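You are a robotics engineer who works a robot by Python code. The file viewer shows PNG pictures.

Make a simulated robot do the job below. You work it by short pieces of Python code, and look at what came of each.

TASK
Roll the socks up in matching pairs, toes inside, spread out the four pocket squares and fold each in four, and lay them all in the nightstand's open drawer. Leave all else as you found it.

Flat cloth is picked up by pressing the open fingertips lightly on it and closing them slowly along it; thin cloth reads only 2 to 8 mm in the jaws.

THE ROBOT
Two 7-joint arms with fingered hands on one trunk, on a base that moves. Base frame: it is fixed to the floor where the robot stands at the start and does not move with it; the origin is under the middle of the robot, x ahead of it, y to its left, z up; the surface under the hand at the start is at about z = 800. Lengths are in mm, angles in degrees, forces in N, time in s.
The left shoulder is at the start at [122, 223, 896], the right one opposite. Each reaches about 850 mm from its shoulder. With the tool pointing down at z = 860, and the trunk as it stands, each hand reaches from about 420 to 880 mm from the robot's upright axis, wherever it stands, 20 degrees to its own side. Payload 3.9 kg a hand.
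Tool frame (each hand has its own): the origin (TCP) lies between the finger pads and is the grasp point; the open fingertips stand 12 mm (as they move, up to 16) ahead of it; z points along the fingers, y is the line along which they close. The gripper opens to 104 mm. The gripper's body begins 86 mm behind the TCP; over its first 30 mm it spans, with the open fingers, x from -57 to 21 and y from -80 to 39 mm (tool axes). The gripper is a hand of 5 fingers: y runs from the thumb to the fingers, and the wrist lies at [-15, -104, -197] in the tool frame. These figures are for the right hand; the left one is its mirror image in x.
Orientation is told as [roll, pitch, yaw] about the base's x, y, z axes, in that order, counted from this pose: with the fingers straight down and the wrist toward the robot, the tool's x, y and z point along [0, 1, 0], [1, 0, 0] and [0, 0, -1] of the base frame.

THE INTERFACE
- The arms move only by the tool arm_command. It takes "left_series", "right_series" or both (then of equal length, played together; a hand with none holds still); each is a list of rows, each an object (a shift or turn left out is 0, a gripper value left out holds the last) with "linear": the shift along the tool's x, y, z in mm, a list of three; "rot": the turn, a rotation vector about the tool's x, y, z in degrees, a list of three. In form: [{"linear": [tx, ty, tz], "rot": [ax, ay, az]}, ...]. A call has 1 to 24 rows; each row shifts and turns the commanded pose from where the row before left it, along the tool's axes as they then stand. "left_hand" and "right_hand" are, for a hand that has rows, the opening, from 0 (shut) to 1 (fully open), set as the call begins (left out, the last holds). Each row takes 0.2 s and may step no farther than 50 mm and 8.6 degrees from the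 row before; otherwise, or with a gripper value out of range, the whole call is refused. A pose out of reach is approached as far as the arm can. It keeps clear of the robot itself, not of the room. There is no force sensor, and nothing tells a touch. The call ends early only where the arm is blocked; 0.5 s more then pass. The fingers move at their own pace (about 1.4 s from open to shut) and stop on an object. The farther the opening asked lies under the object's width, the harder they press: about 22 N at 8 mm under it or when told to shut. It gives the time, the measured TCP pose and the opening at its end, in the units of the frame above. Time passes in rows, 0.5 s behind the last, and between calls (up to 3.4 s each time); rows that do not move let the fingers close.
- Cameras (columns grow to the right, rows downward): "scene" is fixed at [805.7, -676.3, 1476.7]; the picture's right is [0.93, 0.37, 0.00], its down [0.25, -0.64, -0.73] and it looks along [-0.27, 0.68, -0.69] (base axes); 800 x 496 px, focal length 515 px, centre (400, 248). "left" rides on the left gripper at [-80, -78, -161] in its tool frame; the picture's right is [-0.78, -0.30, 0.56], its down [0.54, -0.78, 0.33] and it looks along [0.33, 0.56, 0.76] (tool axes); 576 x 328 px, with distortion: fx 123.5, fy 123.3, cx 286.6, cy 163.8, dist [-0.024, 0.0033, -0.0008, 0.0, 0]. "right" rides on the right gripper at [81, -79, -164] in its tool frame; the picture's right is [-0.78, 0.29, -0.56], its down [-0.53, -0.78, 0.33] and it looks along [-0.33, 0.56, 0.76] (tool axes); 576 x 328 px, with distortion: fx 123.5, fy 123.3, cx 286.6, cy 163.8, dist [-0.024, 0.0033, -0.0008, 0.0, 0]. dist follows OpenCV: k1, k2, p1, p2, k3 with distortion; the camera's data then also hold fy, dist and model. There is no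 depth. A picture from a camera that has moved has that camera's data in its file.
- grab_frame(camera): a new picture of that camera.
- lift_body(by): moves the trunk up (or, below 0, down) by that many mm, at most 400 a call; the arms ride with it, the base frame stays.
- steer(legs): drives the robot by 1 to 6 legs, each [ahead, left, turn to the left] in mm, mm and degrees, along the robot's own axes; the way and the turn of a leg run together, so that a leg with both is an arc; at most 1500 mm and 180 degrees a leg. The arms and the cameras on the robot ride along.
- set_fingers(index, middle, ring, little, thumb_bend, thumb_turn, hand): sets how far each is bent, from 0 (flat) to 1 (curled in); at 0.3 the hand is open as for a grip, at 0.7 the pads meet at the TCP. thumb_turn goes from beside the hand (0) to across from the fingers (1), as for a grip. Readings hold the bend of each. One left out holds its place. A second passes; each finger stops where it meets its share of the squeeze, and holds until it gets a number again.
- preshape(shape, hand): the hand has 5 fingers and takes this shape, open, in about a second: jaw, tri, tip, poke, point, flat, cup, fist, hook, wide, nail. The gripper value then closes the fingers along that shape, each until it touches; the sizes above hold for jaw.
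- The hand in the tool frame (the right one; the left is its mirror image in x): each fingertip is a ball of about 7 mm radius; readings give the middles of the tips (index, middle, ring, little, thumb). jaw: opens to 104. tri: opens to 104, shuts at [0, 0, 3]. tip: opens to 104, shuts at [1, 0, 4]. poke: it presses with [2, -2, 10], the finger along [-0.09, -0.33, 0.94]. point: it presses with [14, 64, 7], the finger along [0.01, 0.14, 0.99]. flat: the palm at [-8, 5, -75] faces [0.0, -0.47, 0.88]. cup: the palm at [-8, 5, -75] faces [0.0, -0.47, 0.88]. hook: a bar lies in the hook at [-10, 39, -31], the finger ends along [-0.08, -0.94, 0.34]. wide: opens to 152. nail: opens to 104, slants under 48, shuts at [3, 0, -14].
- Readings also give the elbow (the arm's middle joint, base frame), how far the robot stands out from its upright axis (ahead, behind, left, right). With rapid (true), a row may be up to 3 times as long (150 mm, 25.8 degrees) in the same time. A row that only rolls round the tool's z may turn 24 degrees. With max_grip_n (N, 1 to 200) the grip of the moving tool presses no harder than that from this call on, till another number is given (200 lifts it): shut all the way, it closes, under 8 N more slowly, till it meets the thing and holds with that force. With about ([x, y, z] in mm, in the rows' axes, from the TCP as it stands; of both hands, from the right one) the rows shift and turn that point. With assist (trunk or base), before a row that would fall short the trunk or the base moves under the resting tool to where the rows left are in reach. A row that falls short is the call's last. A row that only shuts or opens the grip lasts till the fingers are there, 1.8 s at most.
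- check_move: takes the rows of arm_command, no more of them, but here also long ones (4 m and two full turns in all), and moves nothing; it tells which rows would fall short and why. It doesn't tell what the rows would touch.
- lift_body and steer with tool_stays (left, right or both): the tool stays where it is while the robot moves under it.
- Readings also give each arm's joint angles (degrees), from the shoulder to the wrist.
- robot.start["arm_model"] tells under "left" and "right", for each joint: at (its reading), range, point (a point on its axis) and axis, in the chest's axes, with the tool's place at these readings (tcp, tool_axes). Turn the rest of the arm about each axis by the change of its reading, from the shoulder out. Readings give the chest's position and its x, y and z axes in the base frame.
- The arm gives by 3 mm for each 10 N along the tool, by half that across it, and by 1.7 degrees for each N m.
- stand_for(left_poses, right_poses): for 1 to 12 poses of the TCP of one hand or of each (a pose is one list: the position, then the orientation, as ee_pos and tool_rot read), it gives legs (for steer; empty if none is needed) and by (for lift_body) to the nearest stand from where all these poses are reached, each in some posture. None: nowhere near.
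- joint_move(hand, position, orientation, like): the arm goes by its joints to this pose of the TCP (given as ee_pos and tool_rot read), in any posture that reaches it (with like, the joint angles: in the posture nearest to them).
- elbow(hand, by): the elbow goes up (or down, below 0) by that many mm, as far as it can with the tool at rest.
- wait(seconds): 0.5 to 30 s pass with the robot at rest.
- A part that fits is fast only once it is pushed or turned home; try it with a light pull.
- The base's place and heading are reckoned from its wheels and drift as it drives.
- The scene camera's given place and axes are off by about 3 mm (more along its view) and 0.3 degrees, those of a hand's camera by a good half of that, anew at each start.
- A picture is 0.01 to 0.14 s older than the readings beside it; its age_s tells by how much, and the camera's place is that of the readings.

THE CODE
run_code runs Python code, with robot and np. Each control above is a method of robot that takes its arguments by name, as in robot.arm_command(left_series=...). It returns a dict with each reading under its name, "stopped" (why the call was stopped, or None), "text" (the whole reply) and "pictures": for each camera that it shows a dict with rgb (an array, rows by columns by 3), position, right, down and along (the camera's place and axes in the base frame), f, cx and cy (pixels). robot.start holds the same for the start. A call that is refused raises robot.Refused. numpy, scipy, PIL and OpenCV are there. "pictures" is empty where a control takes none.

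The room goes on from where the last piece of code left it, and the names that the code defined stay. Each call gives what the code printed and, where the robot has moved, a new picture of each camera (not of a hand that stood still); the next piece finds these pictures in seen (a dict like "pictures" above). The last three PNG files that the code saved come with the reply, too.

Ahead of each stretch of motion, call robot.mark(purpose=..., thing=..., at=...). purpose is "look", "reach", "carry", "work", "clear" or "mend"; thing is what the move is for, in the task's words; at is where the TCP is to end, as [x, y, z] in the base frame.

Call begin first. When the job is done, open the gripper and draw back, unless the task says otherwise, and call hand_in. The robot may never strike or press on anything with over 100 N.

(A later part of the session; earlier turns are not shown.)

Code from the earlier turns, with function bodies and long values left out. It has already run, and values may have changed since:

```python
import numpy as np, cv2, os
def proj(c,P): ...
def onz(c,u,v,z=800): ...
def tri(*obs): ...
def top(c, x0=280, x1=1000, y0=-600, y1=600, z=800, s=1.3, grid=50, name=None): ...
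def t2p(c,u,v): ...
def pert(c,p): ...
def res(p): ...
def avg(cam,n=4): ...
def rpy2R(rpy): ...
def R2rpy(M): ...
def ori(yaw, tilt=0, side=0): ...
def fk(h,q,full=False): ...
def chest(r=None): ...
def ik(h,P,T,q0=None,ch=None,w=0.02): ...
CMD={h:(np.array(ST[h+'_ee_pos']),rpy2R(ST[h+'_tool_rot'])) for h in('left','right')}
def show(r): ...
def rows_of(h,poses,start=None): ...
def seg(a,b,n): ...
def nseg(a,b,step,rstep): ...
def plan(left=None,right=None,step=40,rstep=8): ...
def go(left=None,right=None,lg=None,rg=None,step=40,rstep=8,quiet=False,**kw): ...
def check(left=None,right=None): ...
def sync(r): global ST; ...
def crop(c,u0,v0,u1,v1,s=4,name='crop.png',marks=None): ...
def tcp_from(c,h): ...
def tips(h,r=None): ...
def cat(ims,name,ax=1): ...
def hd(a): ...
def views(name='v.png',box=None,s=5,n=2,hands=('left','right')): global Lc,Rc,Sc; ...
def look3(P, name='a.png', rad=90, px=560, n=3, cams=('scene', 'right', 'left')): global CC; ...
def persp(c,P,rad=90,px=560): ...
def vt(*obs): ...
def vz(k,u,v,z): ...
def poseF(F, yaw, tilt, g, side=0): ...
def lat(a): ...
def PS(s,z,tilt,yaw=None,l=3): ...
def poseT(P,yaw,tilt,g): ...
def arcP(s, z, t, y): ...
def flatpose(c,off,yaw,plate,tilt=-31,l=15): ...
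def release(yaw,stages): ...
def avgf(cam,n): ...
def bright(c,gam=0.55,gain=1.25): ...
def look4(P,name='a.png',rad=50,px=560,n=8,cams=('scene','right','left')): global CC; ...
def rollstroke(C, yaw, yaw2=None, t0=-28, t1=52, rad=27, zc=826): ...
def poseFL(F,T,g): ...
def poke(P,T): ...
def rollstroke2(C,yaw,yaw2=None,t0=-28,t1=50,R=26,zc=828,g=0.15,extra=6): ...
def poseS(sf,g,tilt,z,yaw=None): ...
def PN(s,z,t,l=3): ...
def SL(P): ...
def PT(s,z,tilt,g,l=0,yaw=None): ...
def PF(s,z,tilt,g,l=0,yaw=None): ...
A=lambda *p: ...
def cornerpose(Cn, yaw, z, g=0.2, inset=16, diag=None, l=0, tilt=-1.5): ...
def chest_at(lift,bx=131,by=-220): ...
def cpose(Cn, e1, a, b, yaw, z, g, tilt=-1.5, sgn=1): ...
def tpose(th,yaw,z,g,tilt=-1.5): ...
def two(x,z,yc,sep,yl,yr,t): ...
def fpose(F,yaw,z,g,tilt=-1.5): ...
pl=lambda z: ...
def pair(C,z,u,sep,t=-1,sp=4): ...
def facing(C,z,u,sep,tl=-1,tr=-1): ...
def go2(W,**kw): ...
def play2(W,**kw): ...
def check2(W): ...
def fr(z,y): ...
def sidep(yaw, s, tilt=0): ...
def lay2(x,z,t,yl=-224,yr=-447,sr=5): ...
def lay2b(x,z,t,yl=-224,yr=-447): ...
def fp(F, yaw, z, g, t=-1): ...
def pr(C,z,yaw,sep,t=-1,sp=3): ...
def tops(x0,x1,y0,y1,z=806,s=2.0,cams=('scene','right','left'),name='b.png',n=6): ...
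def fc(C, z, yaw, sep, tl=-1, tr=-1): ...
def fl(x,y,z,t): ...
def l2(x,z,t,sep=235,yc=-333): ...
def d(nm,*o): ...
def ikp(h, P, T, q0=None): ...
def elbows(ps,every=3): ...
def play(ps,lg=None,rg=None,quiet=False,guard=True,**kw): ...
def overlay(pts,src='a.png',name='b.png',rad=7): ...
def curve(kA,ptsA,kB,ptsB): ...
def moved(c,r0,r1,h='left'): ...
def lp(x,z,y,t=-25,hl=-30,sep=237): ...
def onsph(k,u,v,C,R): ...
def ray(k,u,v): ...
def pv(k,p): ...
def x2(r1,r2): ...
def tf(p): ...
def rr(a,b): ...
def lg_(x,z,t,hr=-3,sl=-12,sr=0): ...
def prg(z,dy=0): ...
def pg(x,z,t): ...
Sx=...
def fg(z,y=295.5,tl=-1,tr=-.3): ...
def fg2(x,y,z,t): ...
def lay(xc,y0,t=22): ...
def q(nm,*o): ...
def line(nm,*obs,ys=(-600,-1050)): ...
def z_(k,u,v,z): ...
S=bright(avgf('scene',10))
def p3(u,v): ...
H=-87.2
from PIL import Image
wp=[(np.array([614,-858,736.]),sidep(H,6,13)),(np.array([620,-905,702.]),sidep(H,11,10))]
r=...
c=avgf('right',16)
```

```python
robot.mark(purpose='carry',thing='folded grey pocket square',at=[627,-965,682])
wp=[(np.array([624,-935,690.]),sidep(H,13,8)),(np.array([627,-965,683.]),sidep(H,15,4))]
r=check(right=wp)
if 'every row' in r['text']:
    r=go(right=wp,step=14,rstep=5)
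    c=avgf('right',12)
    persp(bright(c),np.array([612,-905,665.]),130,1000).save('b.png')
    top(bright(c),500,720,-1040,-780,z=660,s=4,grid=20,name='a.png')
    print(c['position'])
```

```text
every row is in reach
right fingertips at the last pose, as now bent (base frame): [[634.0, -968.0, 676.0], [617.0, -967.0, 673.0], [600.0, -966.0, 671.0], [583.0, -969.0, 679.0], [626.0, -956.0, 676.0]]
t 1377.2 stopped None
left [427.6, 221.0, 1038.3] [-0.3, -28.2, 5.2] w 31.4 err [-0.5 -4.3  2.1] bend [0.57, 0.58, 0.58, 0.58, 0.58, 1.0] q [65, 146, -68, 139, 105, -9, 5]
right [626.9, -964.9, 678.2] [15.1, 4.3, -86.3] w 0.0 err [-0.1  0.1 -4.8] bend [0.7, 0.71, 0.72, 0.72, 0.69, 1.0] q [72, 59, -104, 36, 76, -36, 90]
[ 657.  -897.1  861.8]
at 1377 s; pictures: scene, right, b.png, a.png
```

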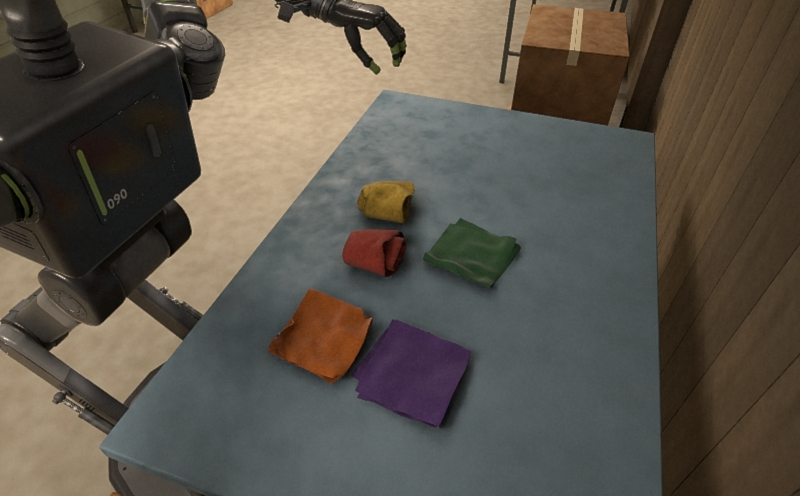

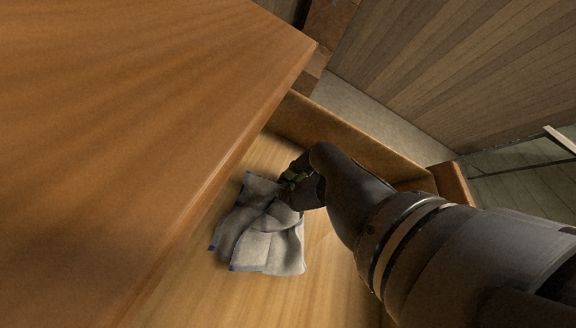

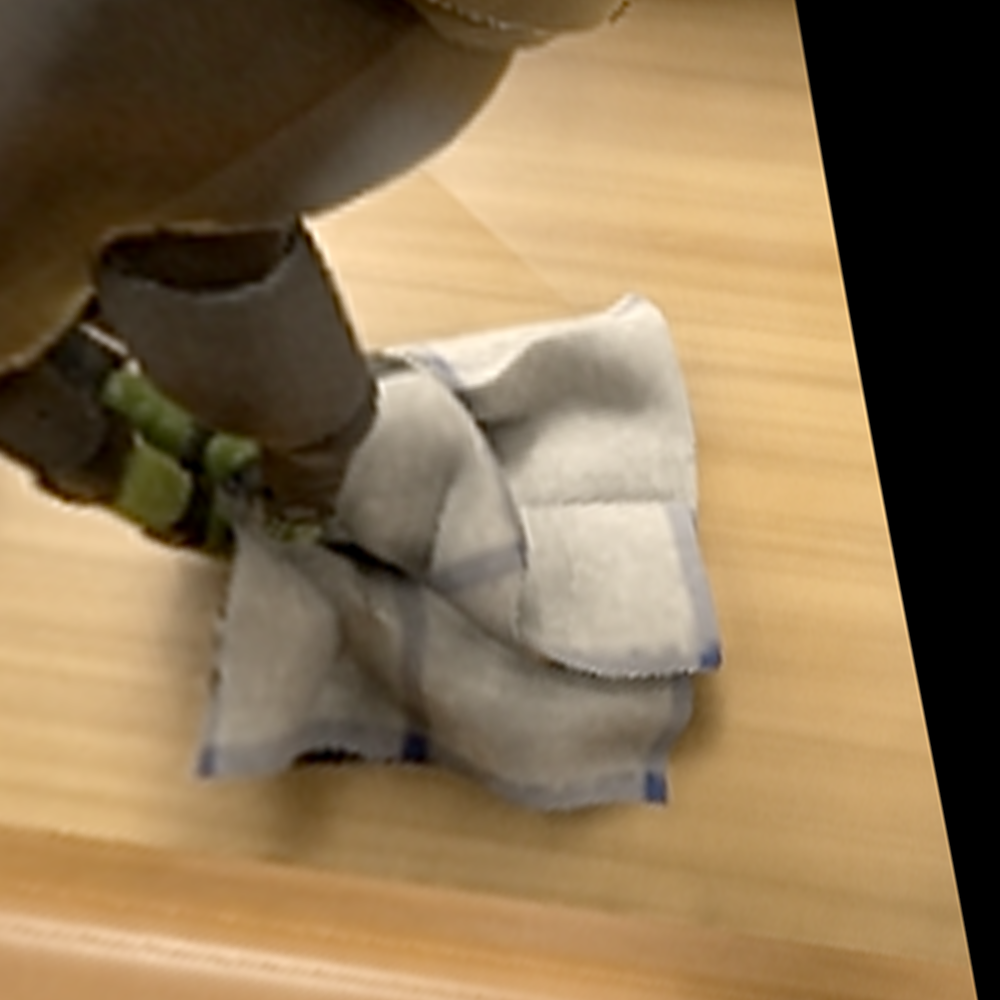

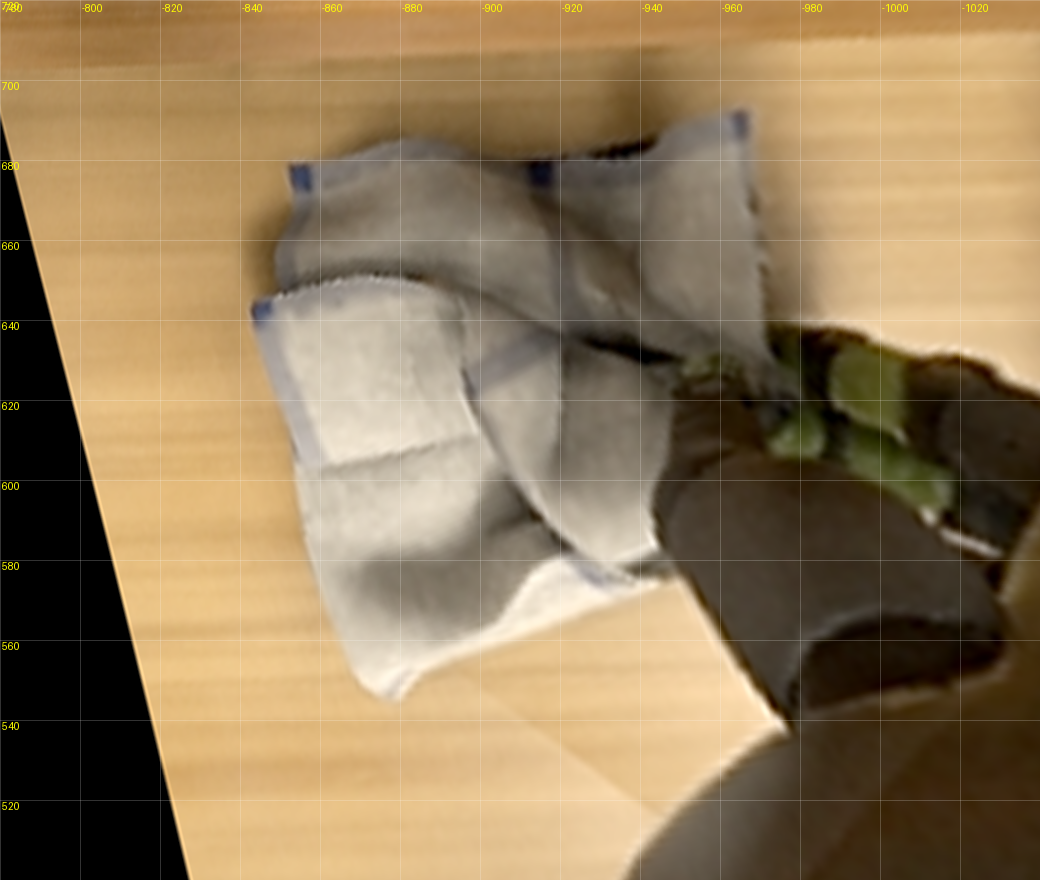

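```python
G2=c
robot.mark(purpose='clear',thing='folded grey pocket square',at=[612,-965,745])
P0=np.array([627,-965,683.])
wp=[(P0+np.array([0,-1,1.]),sidep(H,15,4)),(P0+np.array([0,-3,3.]),sidep(H,15,4)),(P0+np.array([-1,-6,7.]),sidep(H,15,4)),(P0+np.array([-3,-9,14.]),sidep(H,15,4)),(P0+np.array([-6,-10,26.]),sidep(H,15,4)),(P0+np.array([-12,-10,45.]),sidep(H,15,4)),(P0+np.array([-18,-10,65.]),sidep(H,15,4))]
r=check(right=wp)
if 'every row' in r['text']:
    r=go(right=wp,rg=0.3,step=25)
    c=avgf('right',14); G3=c
    persp(bright(c),np.array([612,-905,665.]),120,1000).save('b.png')
    top(bright(c),500,720,-1040,-780,z=660,s=4,grid=20,name='a.png')
    print(c['position'])
```

```text
every row is in reach
right fingertips at the last pose, as now bent (base frame): [[616.0, -979.0, 741.0], [599.0, -978.0, 738.0], [582.0, -977.0, 736.0], [565.0, -979.0, 744.0], [608.0, -966.0, 741.0]]
t 1379.0 stopped None
left [427.1, 221.0, 1038.4] [-0.3, -28.2, 5.2] w 31.4 err [-1.  -4.3  2.2] bend [0.57, 0.58, 0.58, 0.58, 0.58, 1.0] q [65, 146, -68, 139, 105, -9, 5]
right [609.2, -975.5, 743.1] [15.2, 4.1, -86.3] w 32.0 err [ 0.2 -0.5 -4.9] bend [0.58, 0.59, 0.58, 0.58, 0.57, 1.0] q [83, 69, -108, 51, 70, -42, 92]
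[ 638.8 -907.4  926.8]
at 1379 s; pictures: scene, right, b.png, a.png
```

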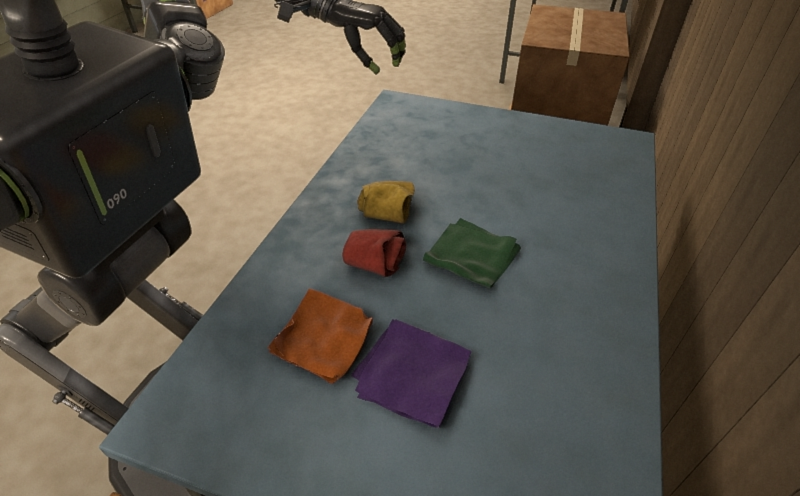

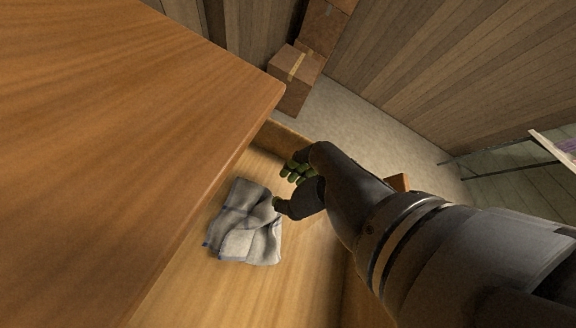

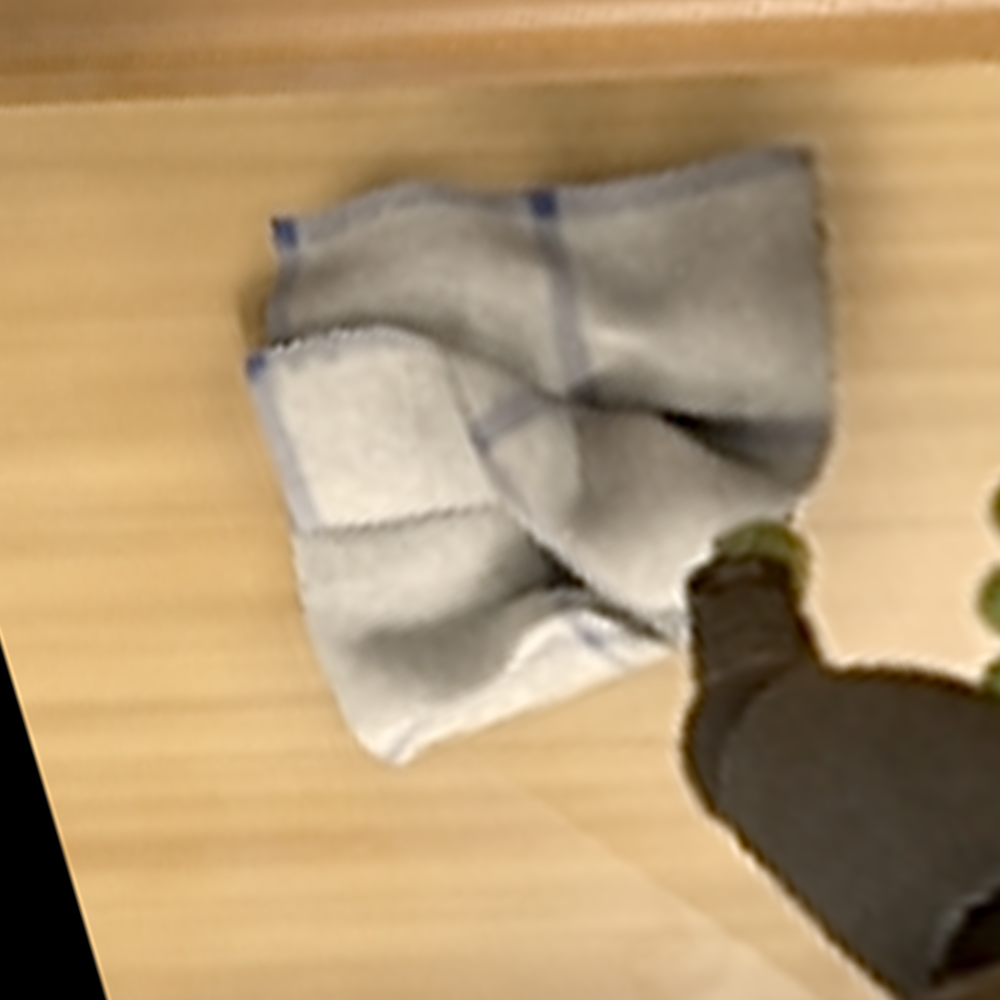

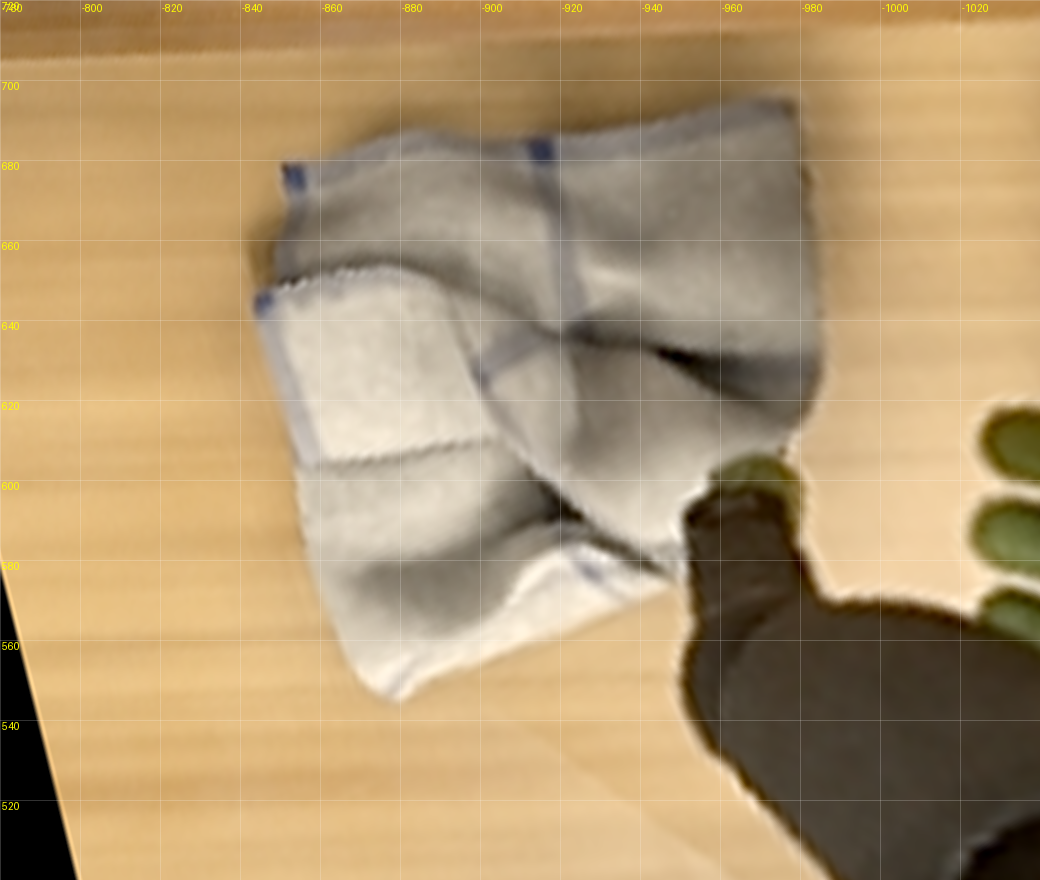

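```python
import os,glob
names=[k for k,v in globals().items() if isinstance(v,dict) and 'rgb' in v]
print(names)
names2=[k for k,v in globals().items() if isinstance(v,dict) and any(isinstance(x,dict) and 'rgb' in x for x in v.values())]
print(names2)
print(sorted(glob.glob('*.png'),key=os.path.getmtime)[-60:])
```

```text
['s', 'S', 'S1', 'c', 'Lc', 'Rc', 'Sc', 'c0', 'cl', 'S0', 'DR1', 'DL1', 'DR2', 'c2', 'cs', 'cr', 'DR3', 'DL3', 'CL0', 'c1', 'CR0', 'CS0', 'CR1', 'CR2', 'cm', 'Sx', 'DA', 'V1', 'V3', 'VR', 'G1', 'G2', 'G3']
['seen', 'C0', 'Sc', 'CC', 'CA', 'CB', 'DR1', 'DL1', 'DR2', 'DR3', 'DL3', 'CL0', 'c1', 'CR0', 'CS0', 'CR1']
['scene_big.png', 'right_big.png', 'left_big.png', 'top_scene.png', 'top_right.png', 'top_left.png', 'crop.png', 's_v.png', 'h_v.png', 'top.png', 't.png', 'd.png', 'scene_.png', 'right_.png', 'left_.png', 'c.png', 'r.png', 's.png', 'b.png', 'a.png']
at 1379 s; pictures: none, as the robot has not moved
```

```python
ims=[]
for k in ['S','S1','S0','Sx','cs','c2','c1','cm']:
    v=globals()[k]
    a=np.clip(v['rgb'],0,255).astype(np.uint8)
    im=Image.fromarray(a).resize((800,496)); 
    from PIL import ImageDraw
    ImageDraw.Draw(im).text((5,5),k,fill=(255,255,0))
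    ims.append(im)
W=Image.new('RGB',(1600,496*4))
for i,im in enumerate(ims): W.paste(im,((i%2)*800,(i//2)*496))
W.save('a.png')
```

```text
at 1379 s; pictures: a.png
```

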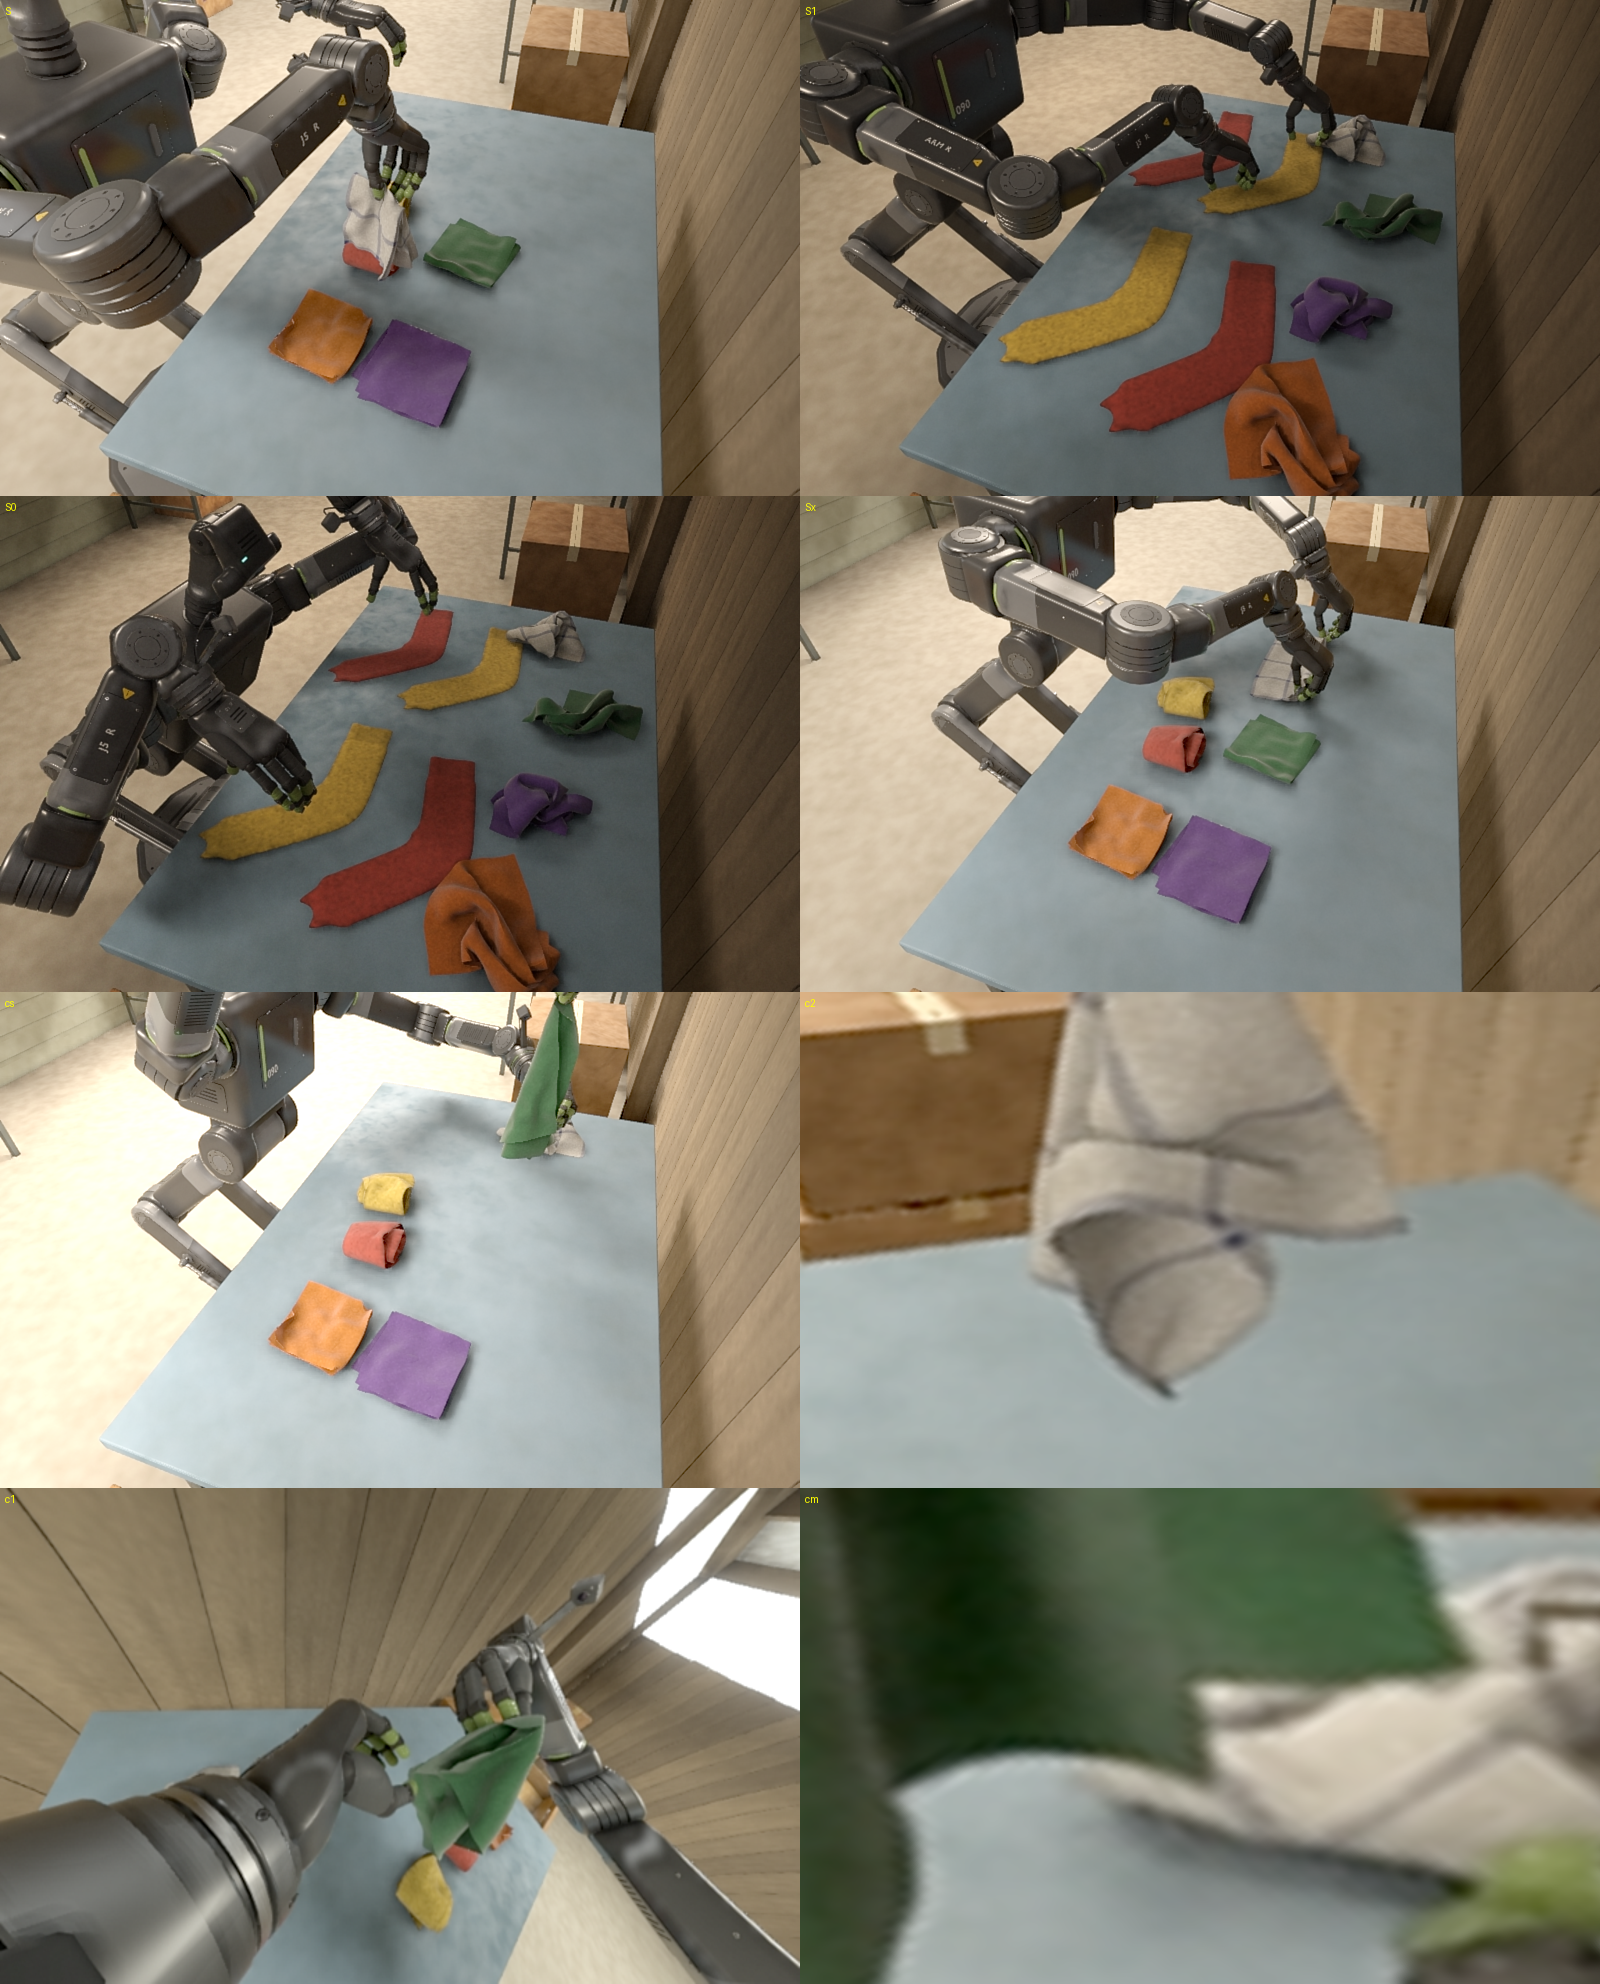

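```python
def Z(v,box,s):
    a=np.clip(v['rgb'],0,255).astype(np.uint8)
    im=Image.fromarray(a).crop(box); return im.resize((im.width*s,im.height*s),Image.BICUBIC)
ims=[Z(S,(320,150,440,290),5),Z(Sx,(430,110,550,250),5)]
W=Image.new('RGB',(1200,700)); W.paste(ims[0],(0,0)); W.paste(ims[1],(600,0)); W.save('a.png')
W=Image.new('RGB',(1500,1500))
for i,k in enumerate(['V1','V3','VR','G2']):
    v=globals()[k]
    print(k,v['position'],v['rgb'].shape)
    W.paste(Z(bright(v),(195,150,320,275),6),((i%2)*750,(i//2)*750))
W.save('b.png')
```

```text
V1 [ 496.6 -408.6  995.2] (620, 620, 3)
V3 [ 388.  -420.3 1014.9] (620, 620, 3)
VR [ 457.9 -417.5 1013.1] (620, 620, 3)
G2 [ 657.  -897.1  861.8] (328, 576, 3)
at 1379 s; pictures: a.png, b.png
```

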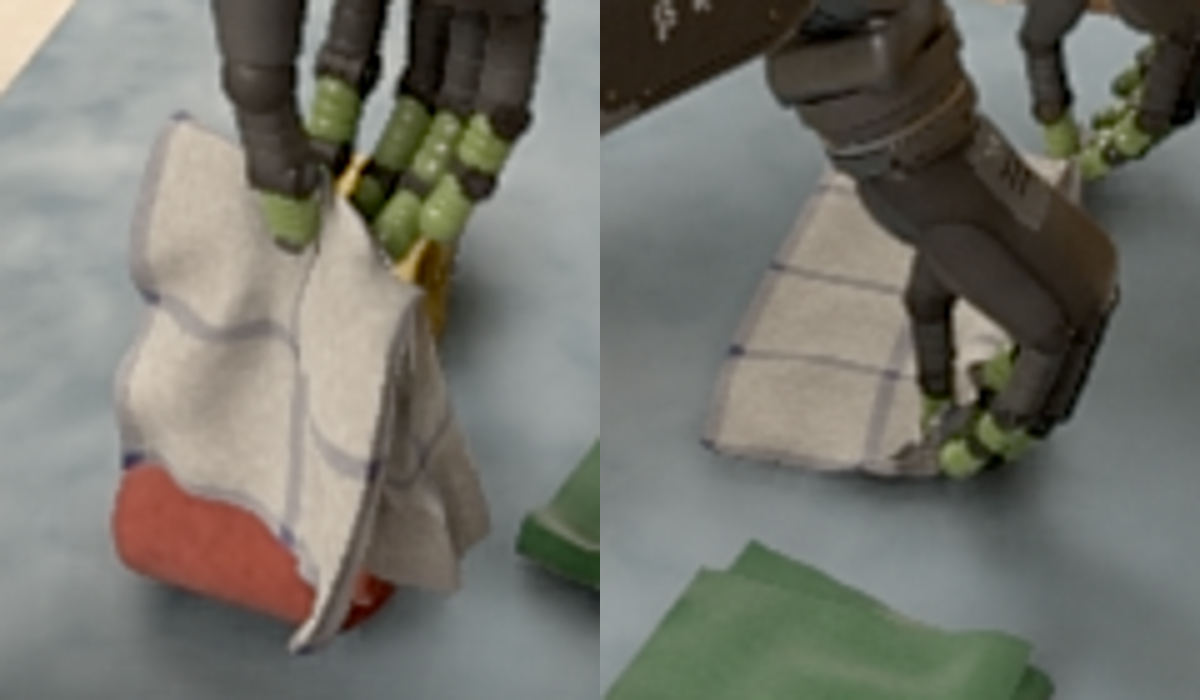

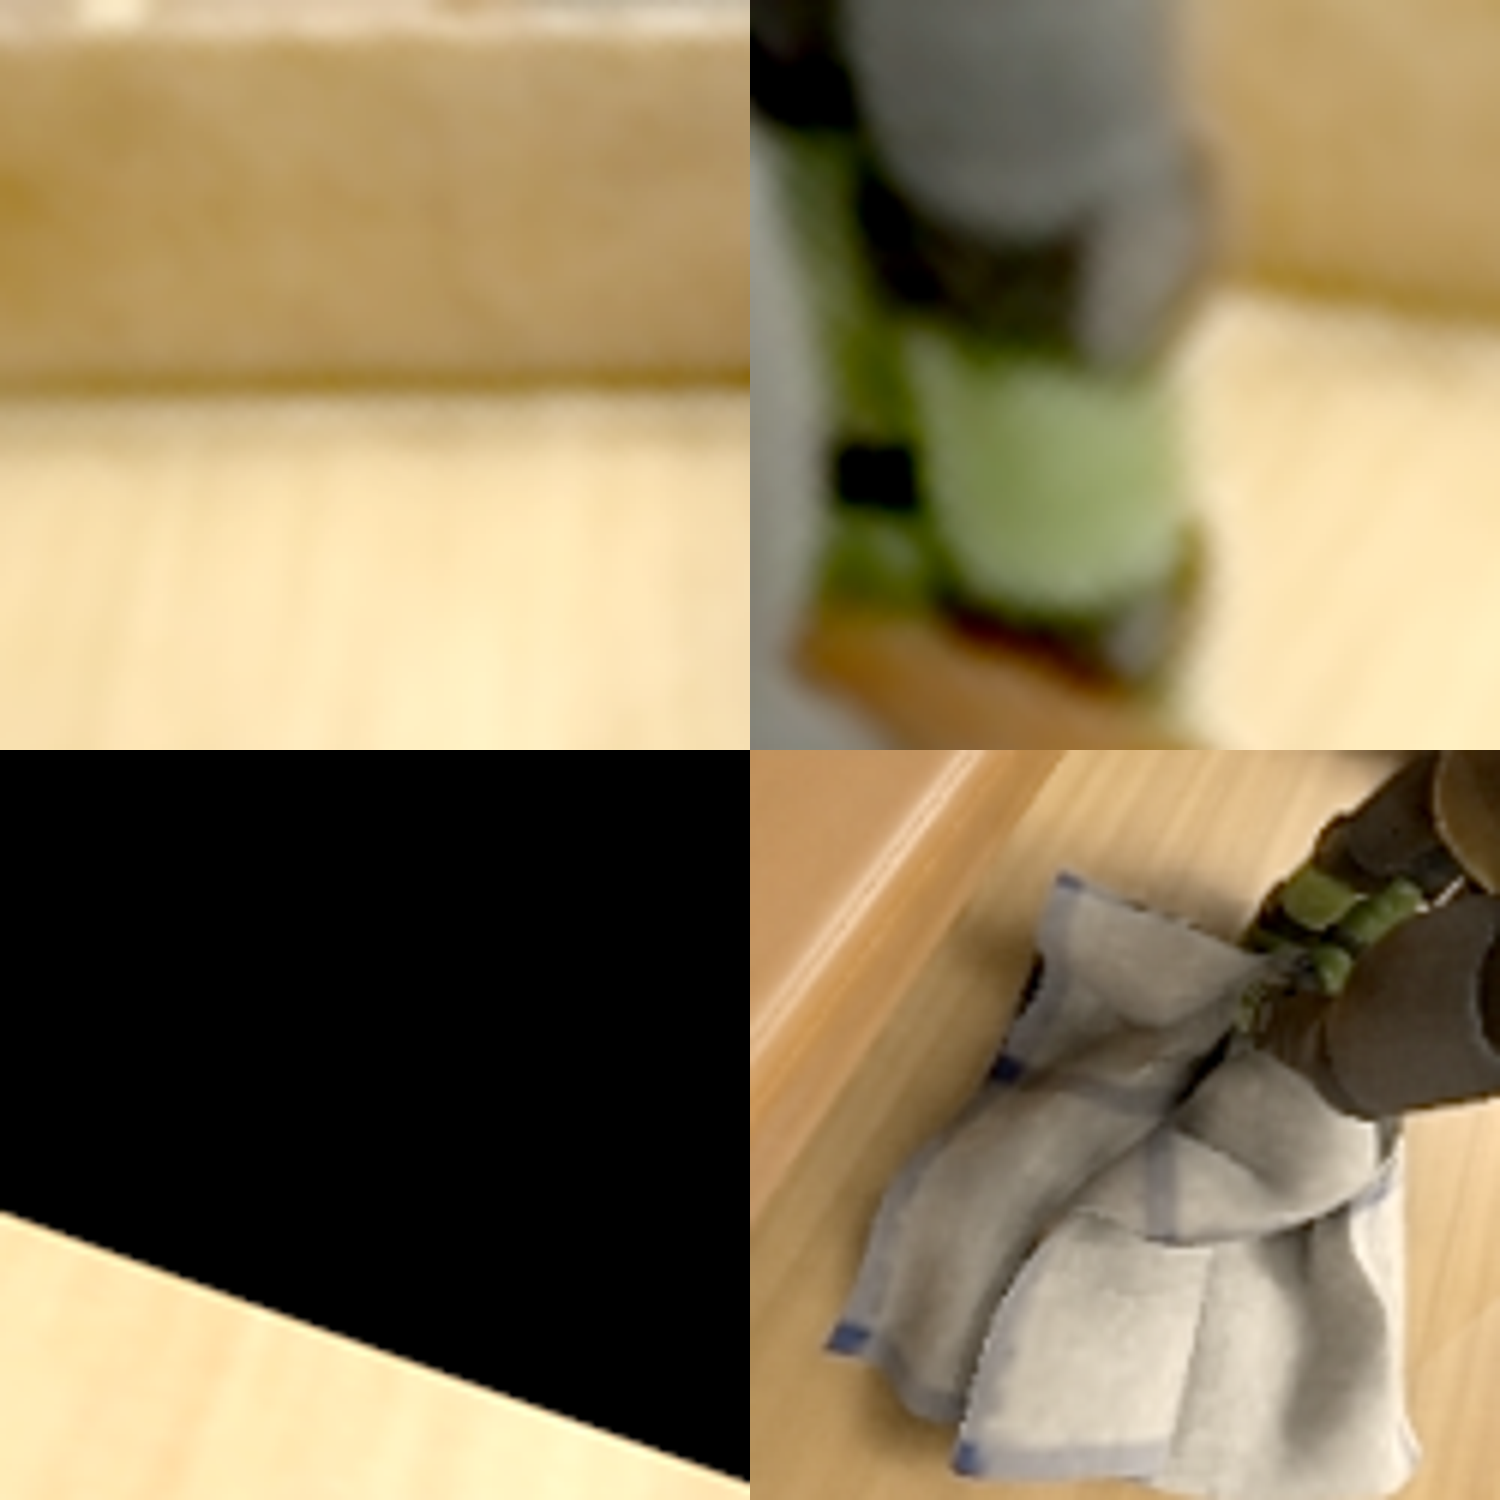

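```python
print(tips('right'))
print({k:v for k,v in r.items() if k not in ('pictures','text')})
top(bright(G3),560,760,-1000,-760,z=800,s=3,grid=20,name='a.png')
wp=[(np.array([605,-930,752.]),sidep(-55,8,-5)),(np.array([612,-885,735.]),sidep(-18,0,-12)),(np.array([628,-874,702.]),sidep(-10,0,-10))]
r_=check(right=wp+[(np.array([644,-873,668.]),sidep(-10,0,0)),(np.array([615,-868,668.]),sidep(-10,0,0))])
print(elbows(plan(right=wp)))
```

```text
[[  617.71957401  -997.88932653   737.97897315]
 [  600.64628184  -997.96996128   736.31879468]
 [  584.40244699  -999.61378011   733.39036697]
 [  566.24245384 -1004.07879947   741.43823941]
 [  608.18888671  -951.07268441   741.99369852]]
{'stopped': None, 't': 1379.0, 'left_ee_pos': [427.1, 221.0, 1038.4], 'left_tool_rot': [-0.3, -28.2, 5.2], 'left_grip_width': 31.4, 'left_shape': 'jaw', 'left_bend': [0.57, 0.58, 0.58, 0.58, 0.58, 1.0], 'left_fingertips': [[-6.4, 23.3, 3.5], [11.0, 22.9, 3.9], [27.4, 22.5, 0.2], [43.7, 25.2, -11.8], [0.4, -23.8, 3.5]], 'left_joint angles': [65.4, 146.1, -67.7, 139.2, 105.4, -8.7, 5.0], 'left_elbow': [-48.0, 181.0, 1241.0], 'right_ee_pos': [609.2, -975.5, 743.1], 'right_tool_rot': [15.2, 4.1, -86.3], 'right_grip_width': 32.0, 'right_shape': 'jaw', 'right_bend': [0.58, 0.59, 0.58, 0.58, 0.57, 1.0], 'right_fingertips': [[5.9, 23.2, 5.2], [-11.0, 22.3, 2.4], [-27.5, 23.1, 0.9], [-43.1, 25.8, -11.9], [-0.2, -24.3, 2.9]], 'right_joint angles': [82.8, 69.4, -107.7, 50.8, 70.1, -42.4, 92.2], 'right_elbow': [292.0, -767.0, 1065.0], "right joints allow a turn about the tool's z of": [30.0, -30.0], 'trunk travel left (down, up)': [-221.0, 170.0], 'robot x, y, heading': [123.4, -242.6, -0.8], 'stands out': [500.0, 410.0, 530.0, 790.0], 'chest position': [128.3, -242.8, 1104.7], 'chest axes': [[0.9945, -0.01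, -0.1041], [0.0101, 0.9999, 0.0008], [0.1041, -0.0018, 0.9946]]}
every row is in reach
right fingertips at the last pose, as now bent (base frame): [[639.0, -866.0, 660.0], [635.0, -882.0, 661.0], [633.0, -898.0, 663.0], [632.0, -914.0, 676.0], [591.0, -864.0, 661.0]]
{'right': array([[ 269., -772., 1050.],
       [ 240., -781., 1053.],
       [ 222., -785., 1056.],
       [ 216., -786., 1055.],
       [ 232., -773., 1007.]])}
at 1379 s; pictures: scene, a.png
```

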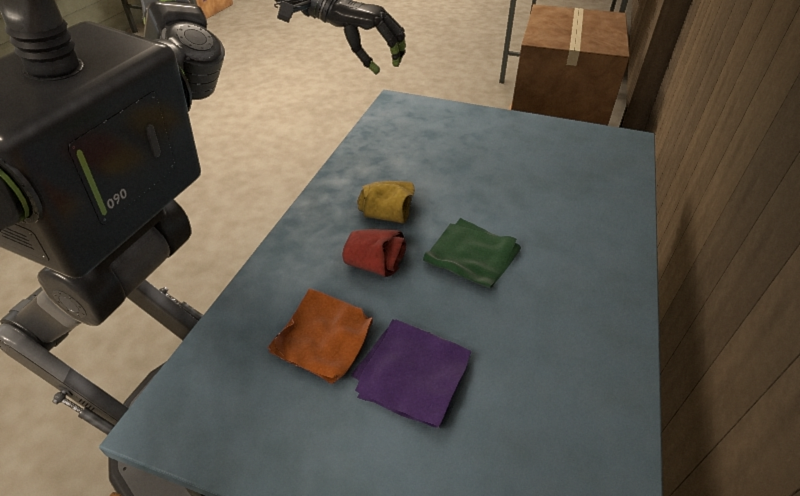

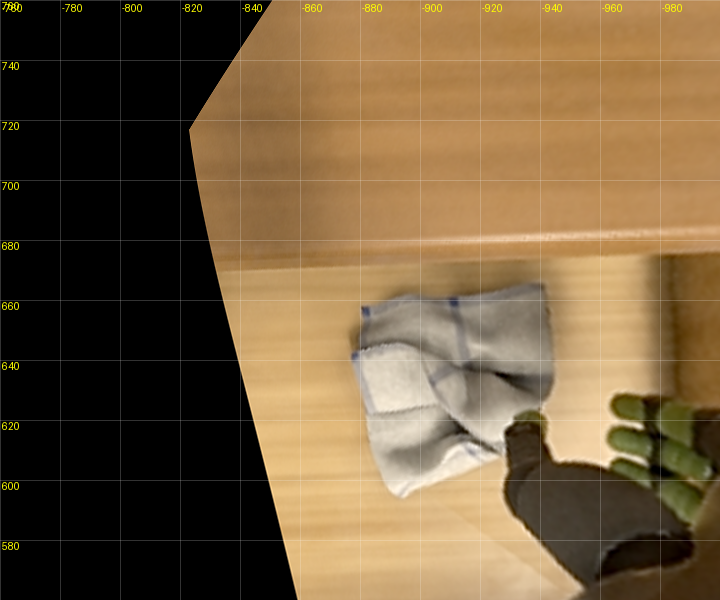

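```python
robot.mark(purpose='mend',thing='pleat in the grey pocket square',at=[626,-874,708])
wp=[(np.array([605,-930,752.]),sidep(-55,8,-5)),(np.array([612,-885,738.]),sidep(-18,0,-12)),(np.array([624,-874,708.]),sidep(-10,0,-10))]
r=go(right=wp,step=25,rstep=8)
c=avgf('right',14); G4=c
persp(bright(c),np.array([612,-905,665.]),120,1000).save('b.png')
top(bright(c),500,720,-1040,-780,z=660,s=4,grid=20,name='a.png')
print(c['position'])
```

```text
t 1381.9 stopped None
left [427.5, 220.8, 1038.4] [-0.3, -28.2, 5.2] w 31.4 err [-0.6 -4.5  2.2] bend [0.57, 0.58, 0.58, 0.58, 0.58, 1.0] q [65, 146, -68, 139, 105, -9, 5]
right [624.8, -873.7, 703.5] [0.3, -10.1, -9.9] w 32.0 err [ 0.8  0.3 -4.5] bend [0.58, 0.59, 0.58, 0.58, 0.57, 1.0] q [98, 69, -146, 63, 48, 9, 68]
[ 533.3 -776.9  850.7]
at 1382 s; pictures: scene, right, b.png, a.png
```

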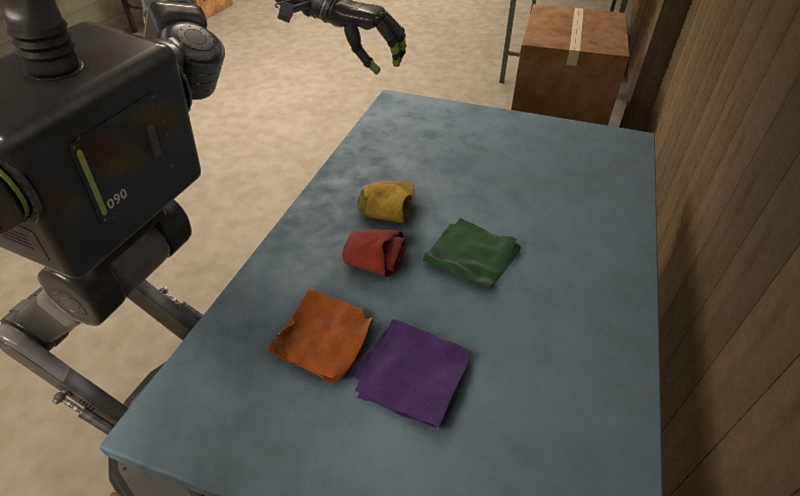

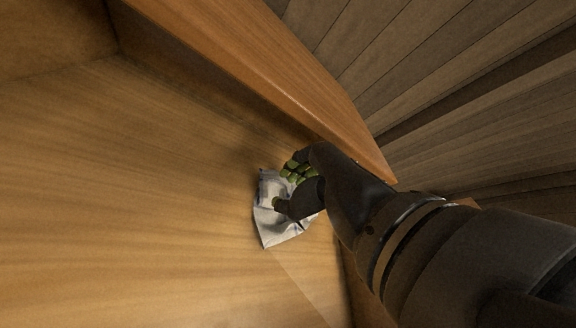

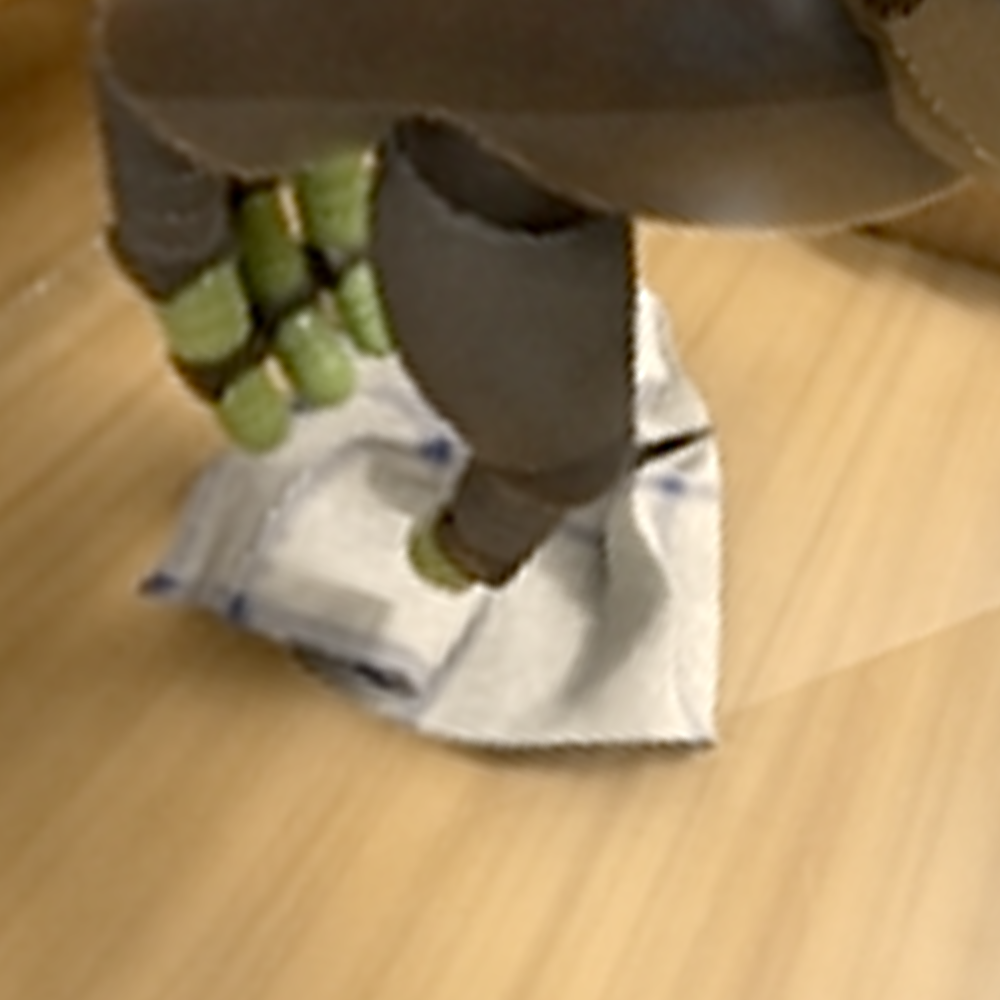

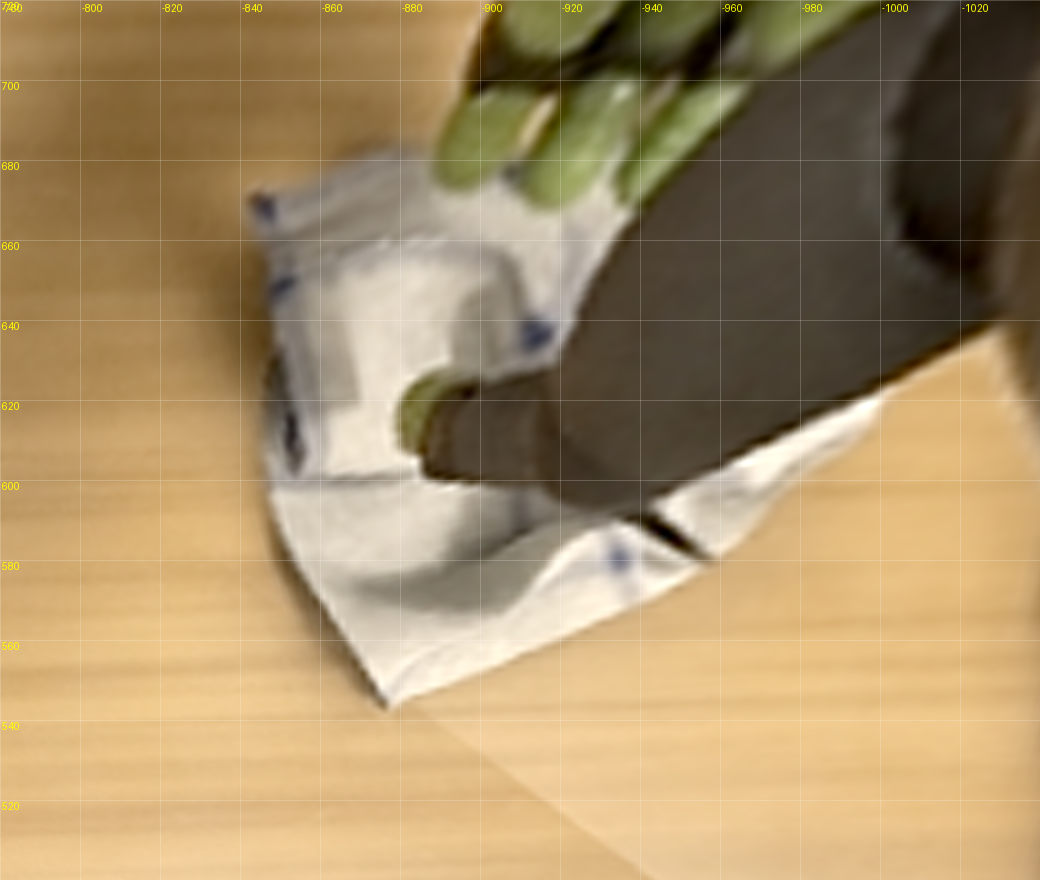

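```python
robot.mark(purpose='mend',thing='pleat in the grey pocket square',at=[643,-873,660])
wp=[(np.array([635,-873,695.]),sidep(-10,0,-6)),(np.array([641,-873,682.]),sidep(-10,0,-2)),(np.array([643,-873,672.]),sidep(-10,0,0))]
r=go(right=wp,step=10,rstep=3,quiet=True)
def rep(r): print('cmd z',CMD['right'][0][2].round(1),'told',r['right_ee_pos'],r['right_tool_rot'],'dz',round(r['right_ee_pos'][2]-CMD['right'][0][2],1),'tipz',[t[2] for t in r['right_fingertips']],'tipy',[t[1] for t in r['right_fingertips']],r['stopped'])
rep(r)
r=go(right=[(np.array([643,-873,666.]),sidep(-10,0,0))],step=3,quiet=True); rep(r)
c=avgf('right',10)
persp(bright(c),np.array([620,-885,652.]),100,900).save('b.png')
```

```text
cmd z 672.0 told [643.6, -872.6, 667.3] [0.5, -0.2, -10.2] dz -4.7 tipz [5.2, 2.4, 0.9, -11.9, 2.9] tipy [23.2, 22.3, 23.1, 25.8, -24.3] None
cmd z 666.0 told [642.7, -873.4, 662.0] [0.4, -0.1, -10.2] dz -4.0 tipz [5.2, 2.4, 0.9, -11.9, 2.9] tipy [23.2, 22.3, 23.1, 25.8, -24.3] None
at 1385 s; pictures: scene, right, b.png
```

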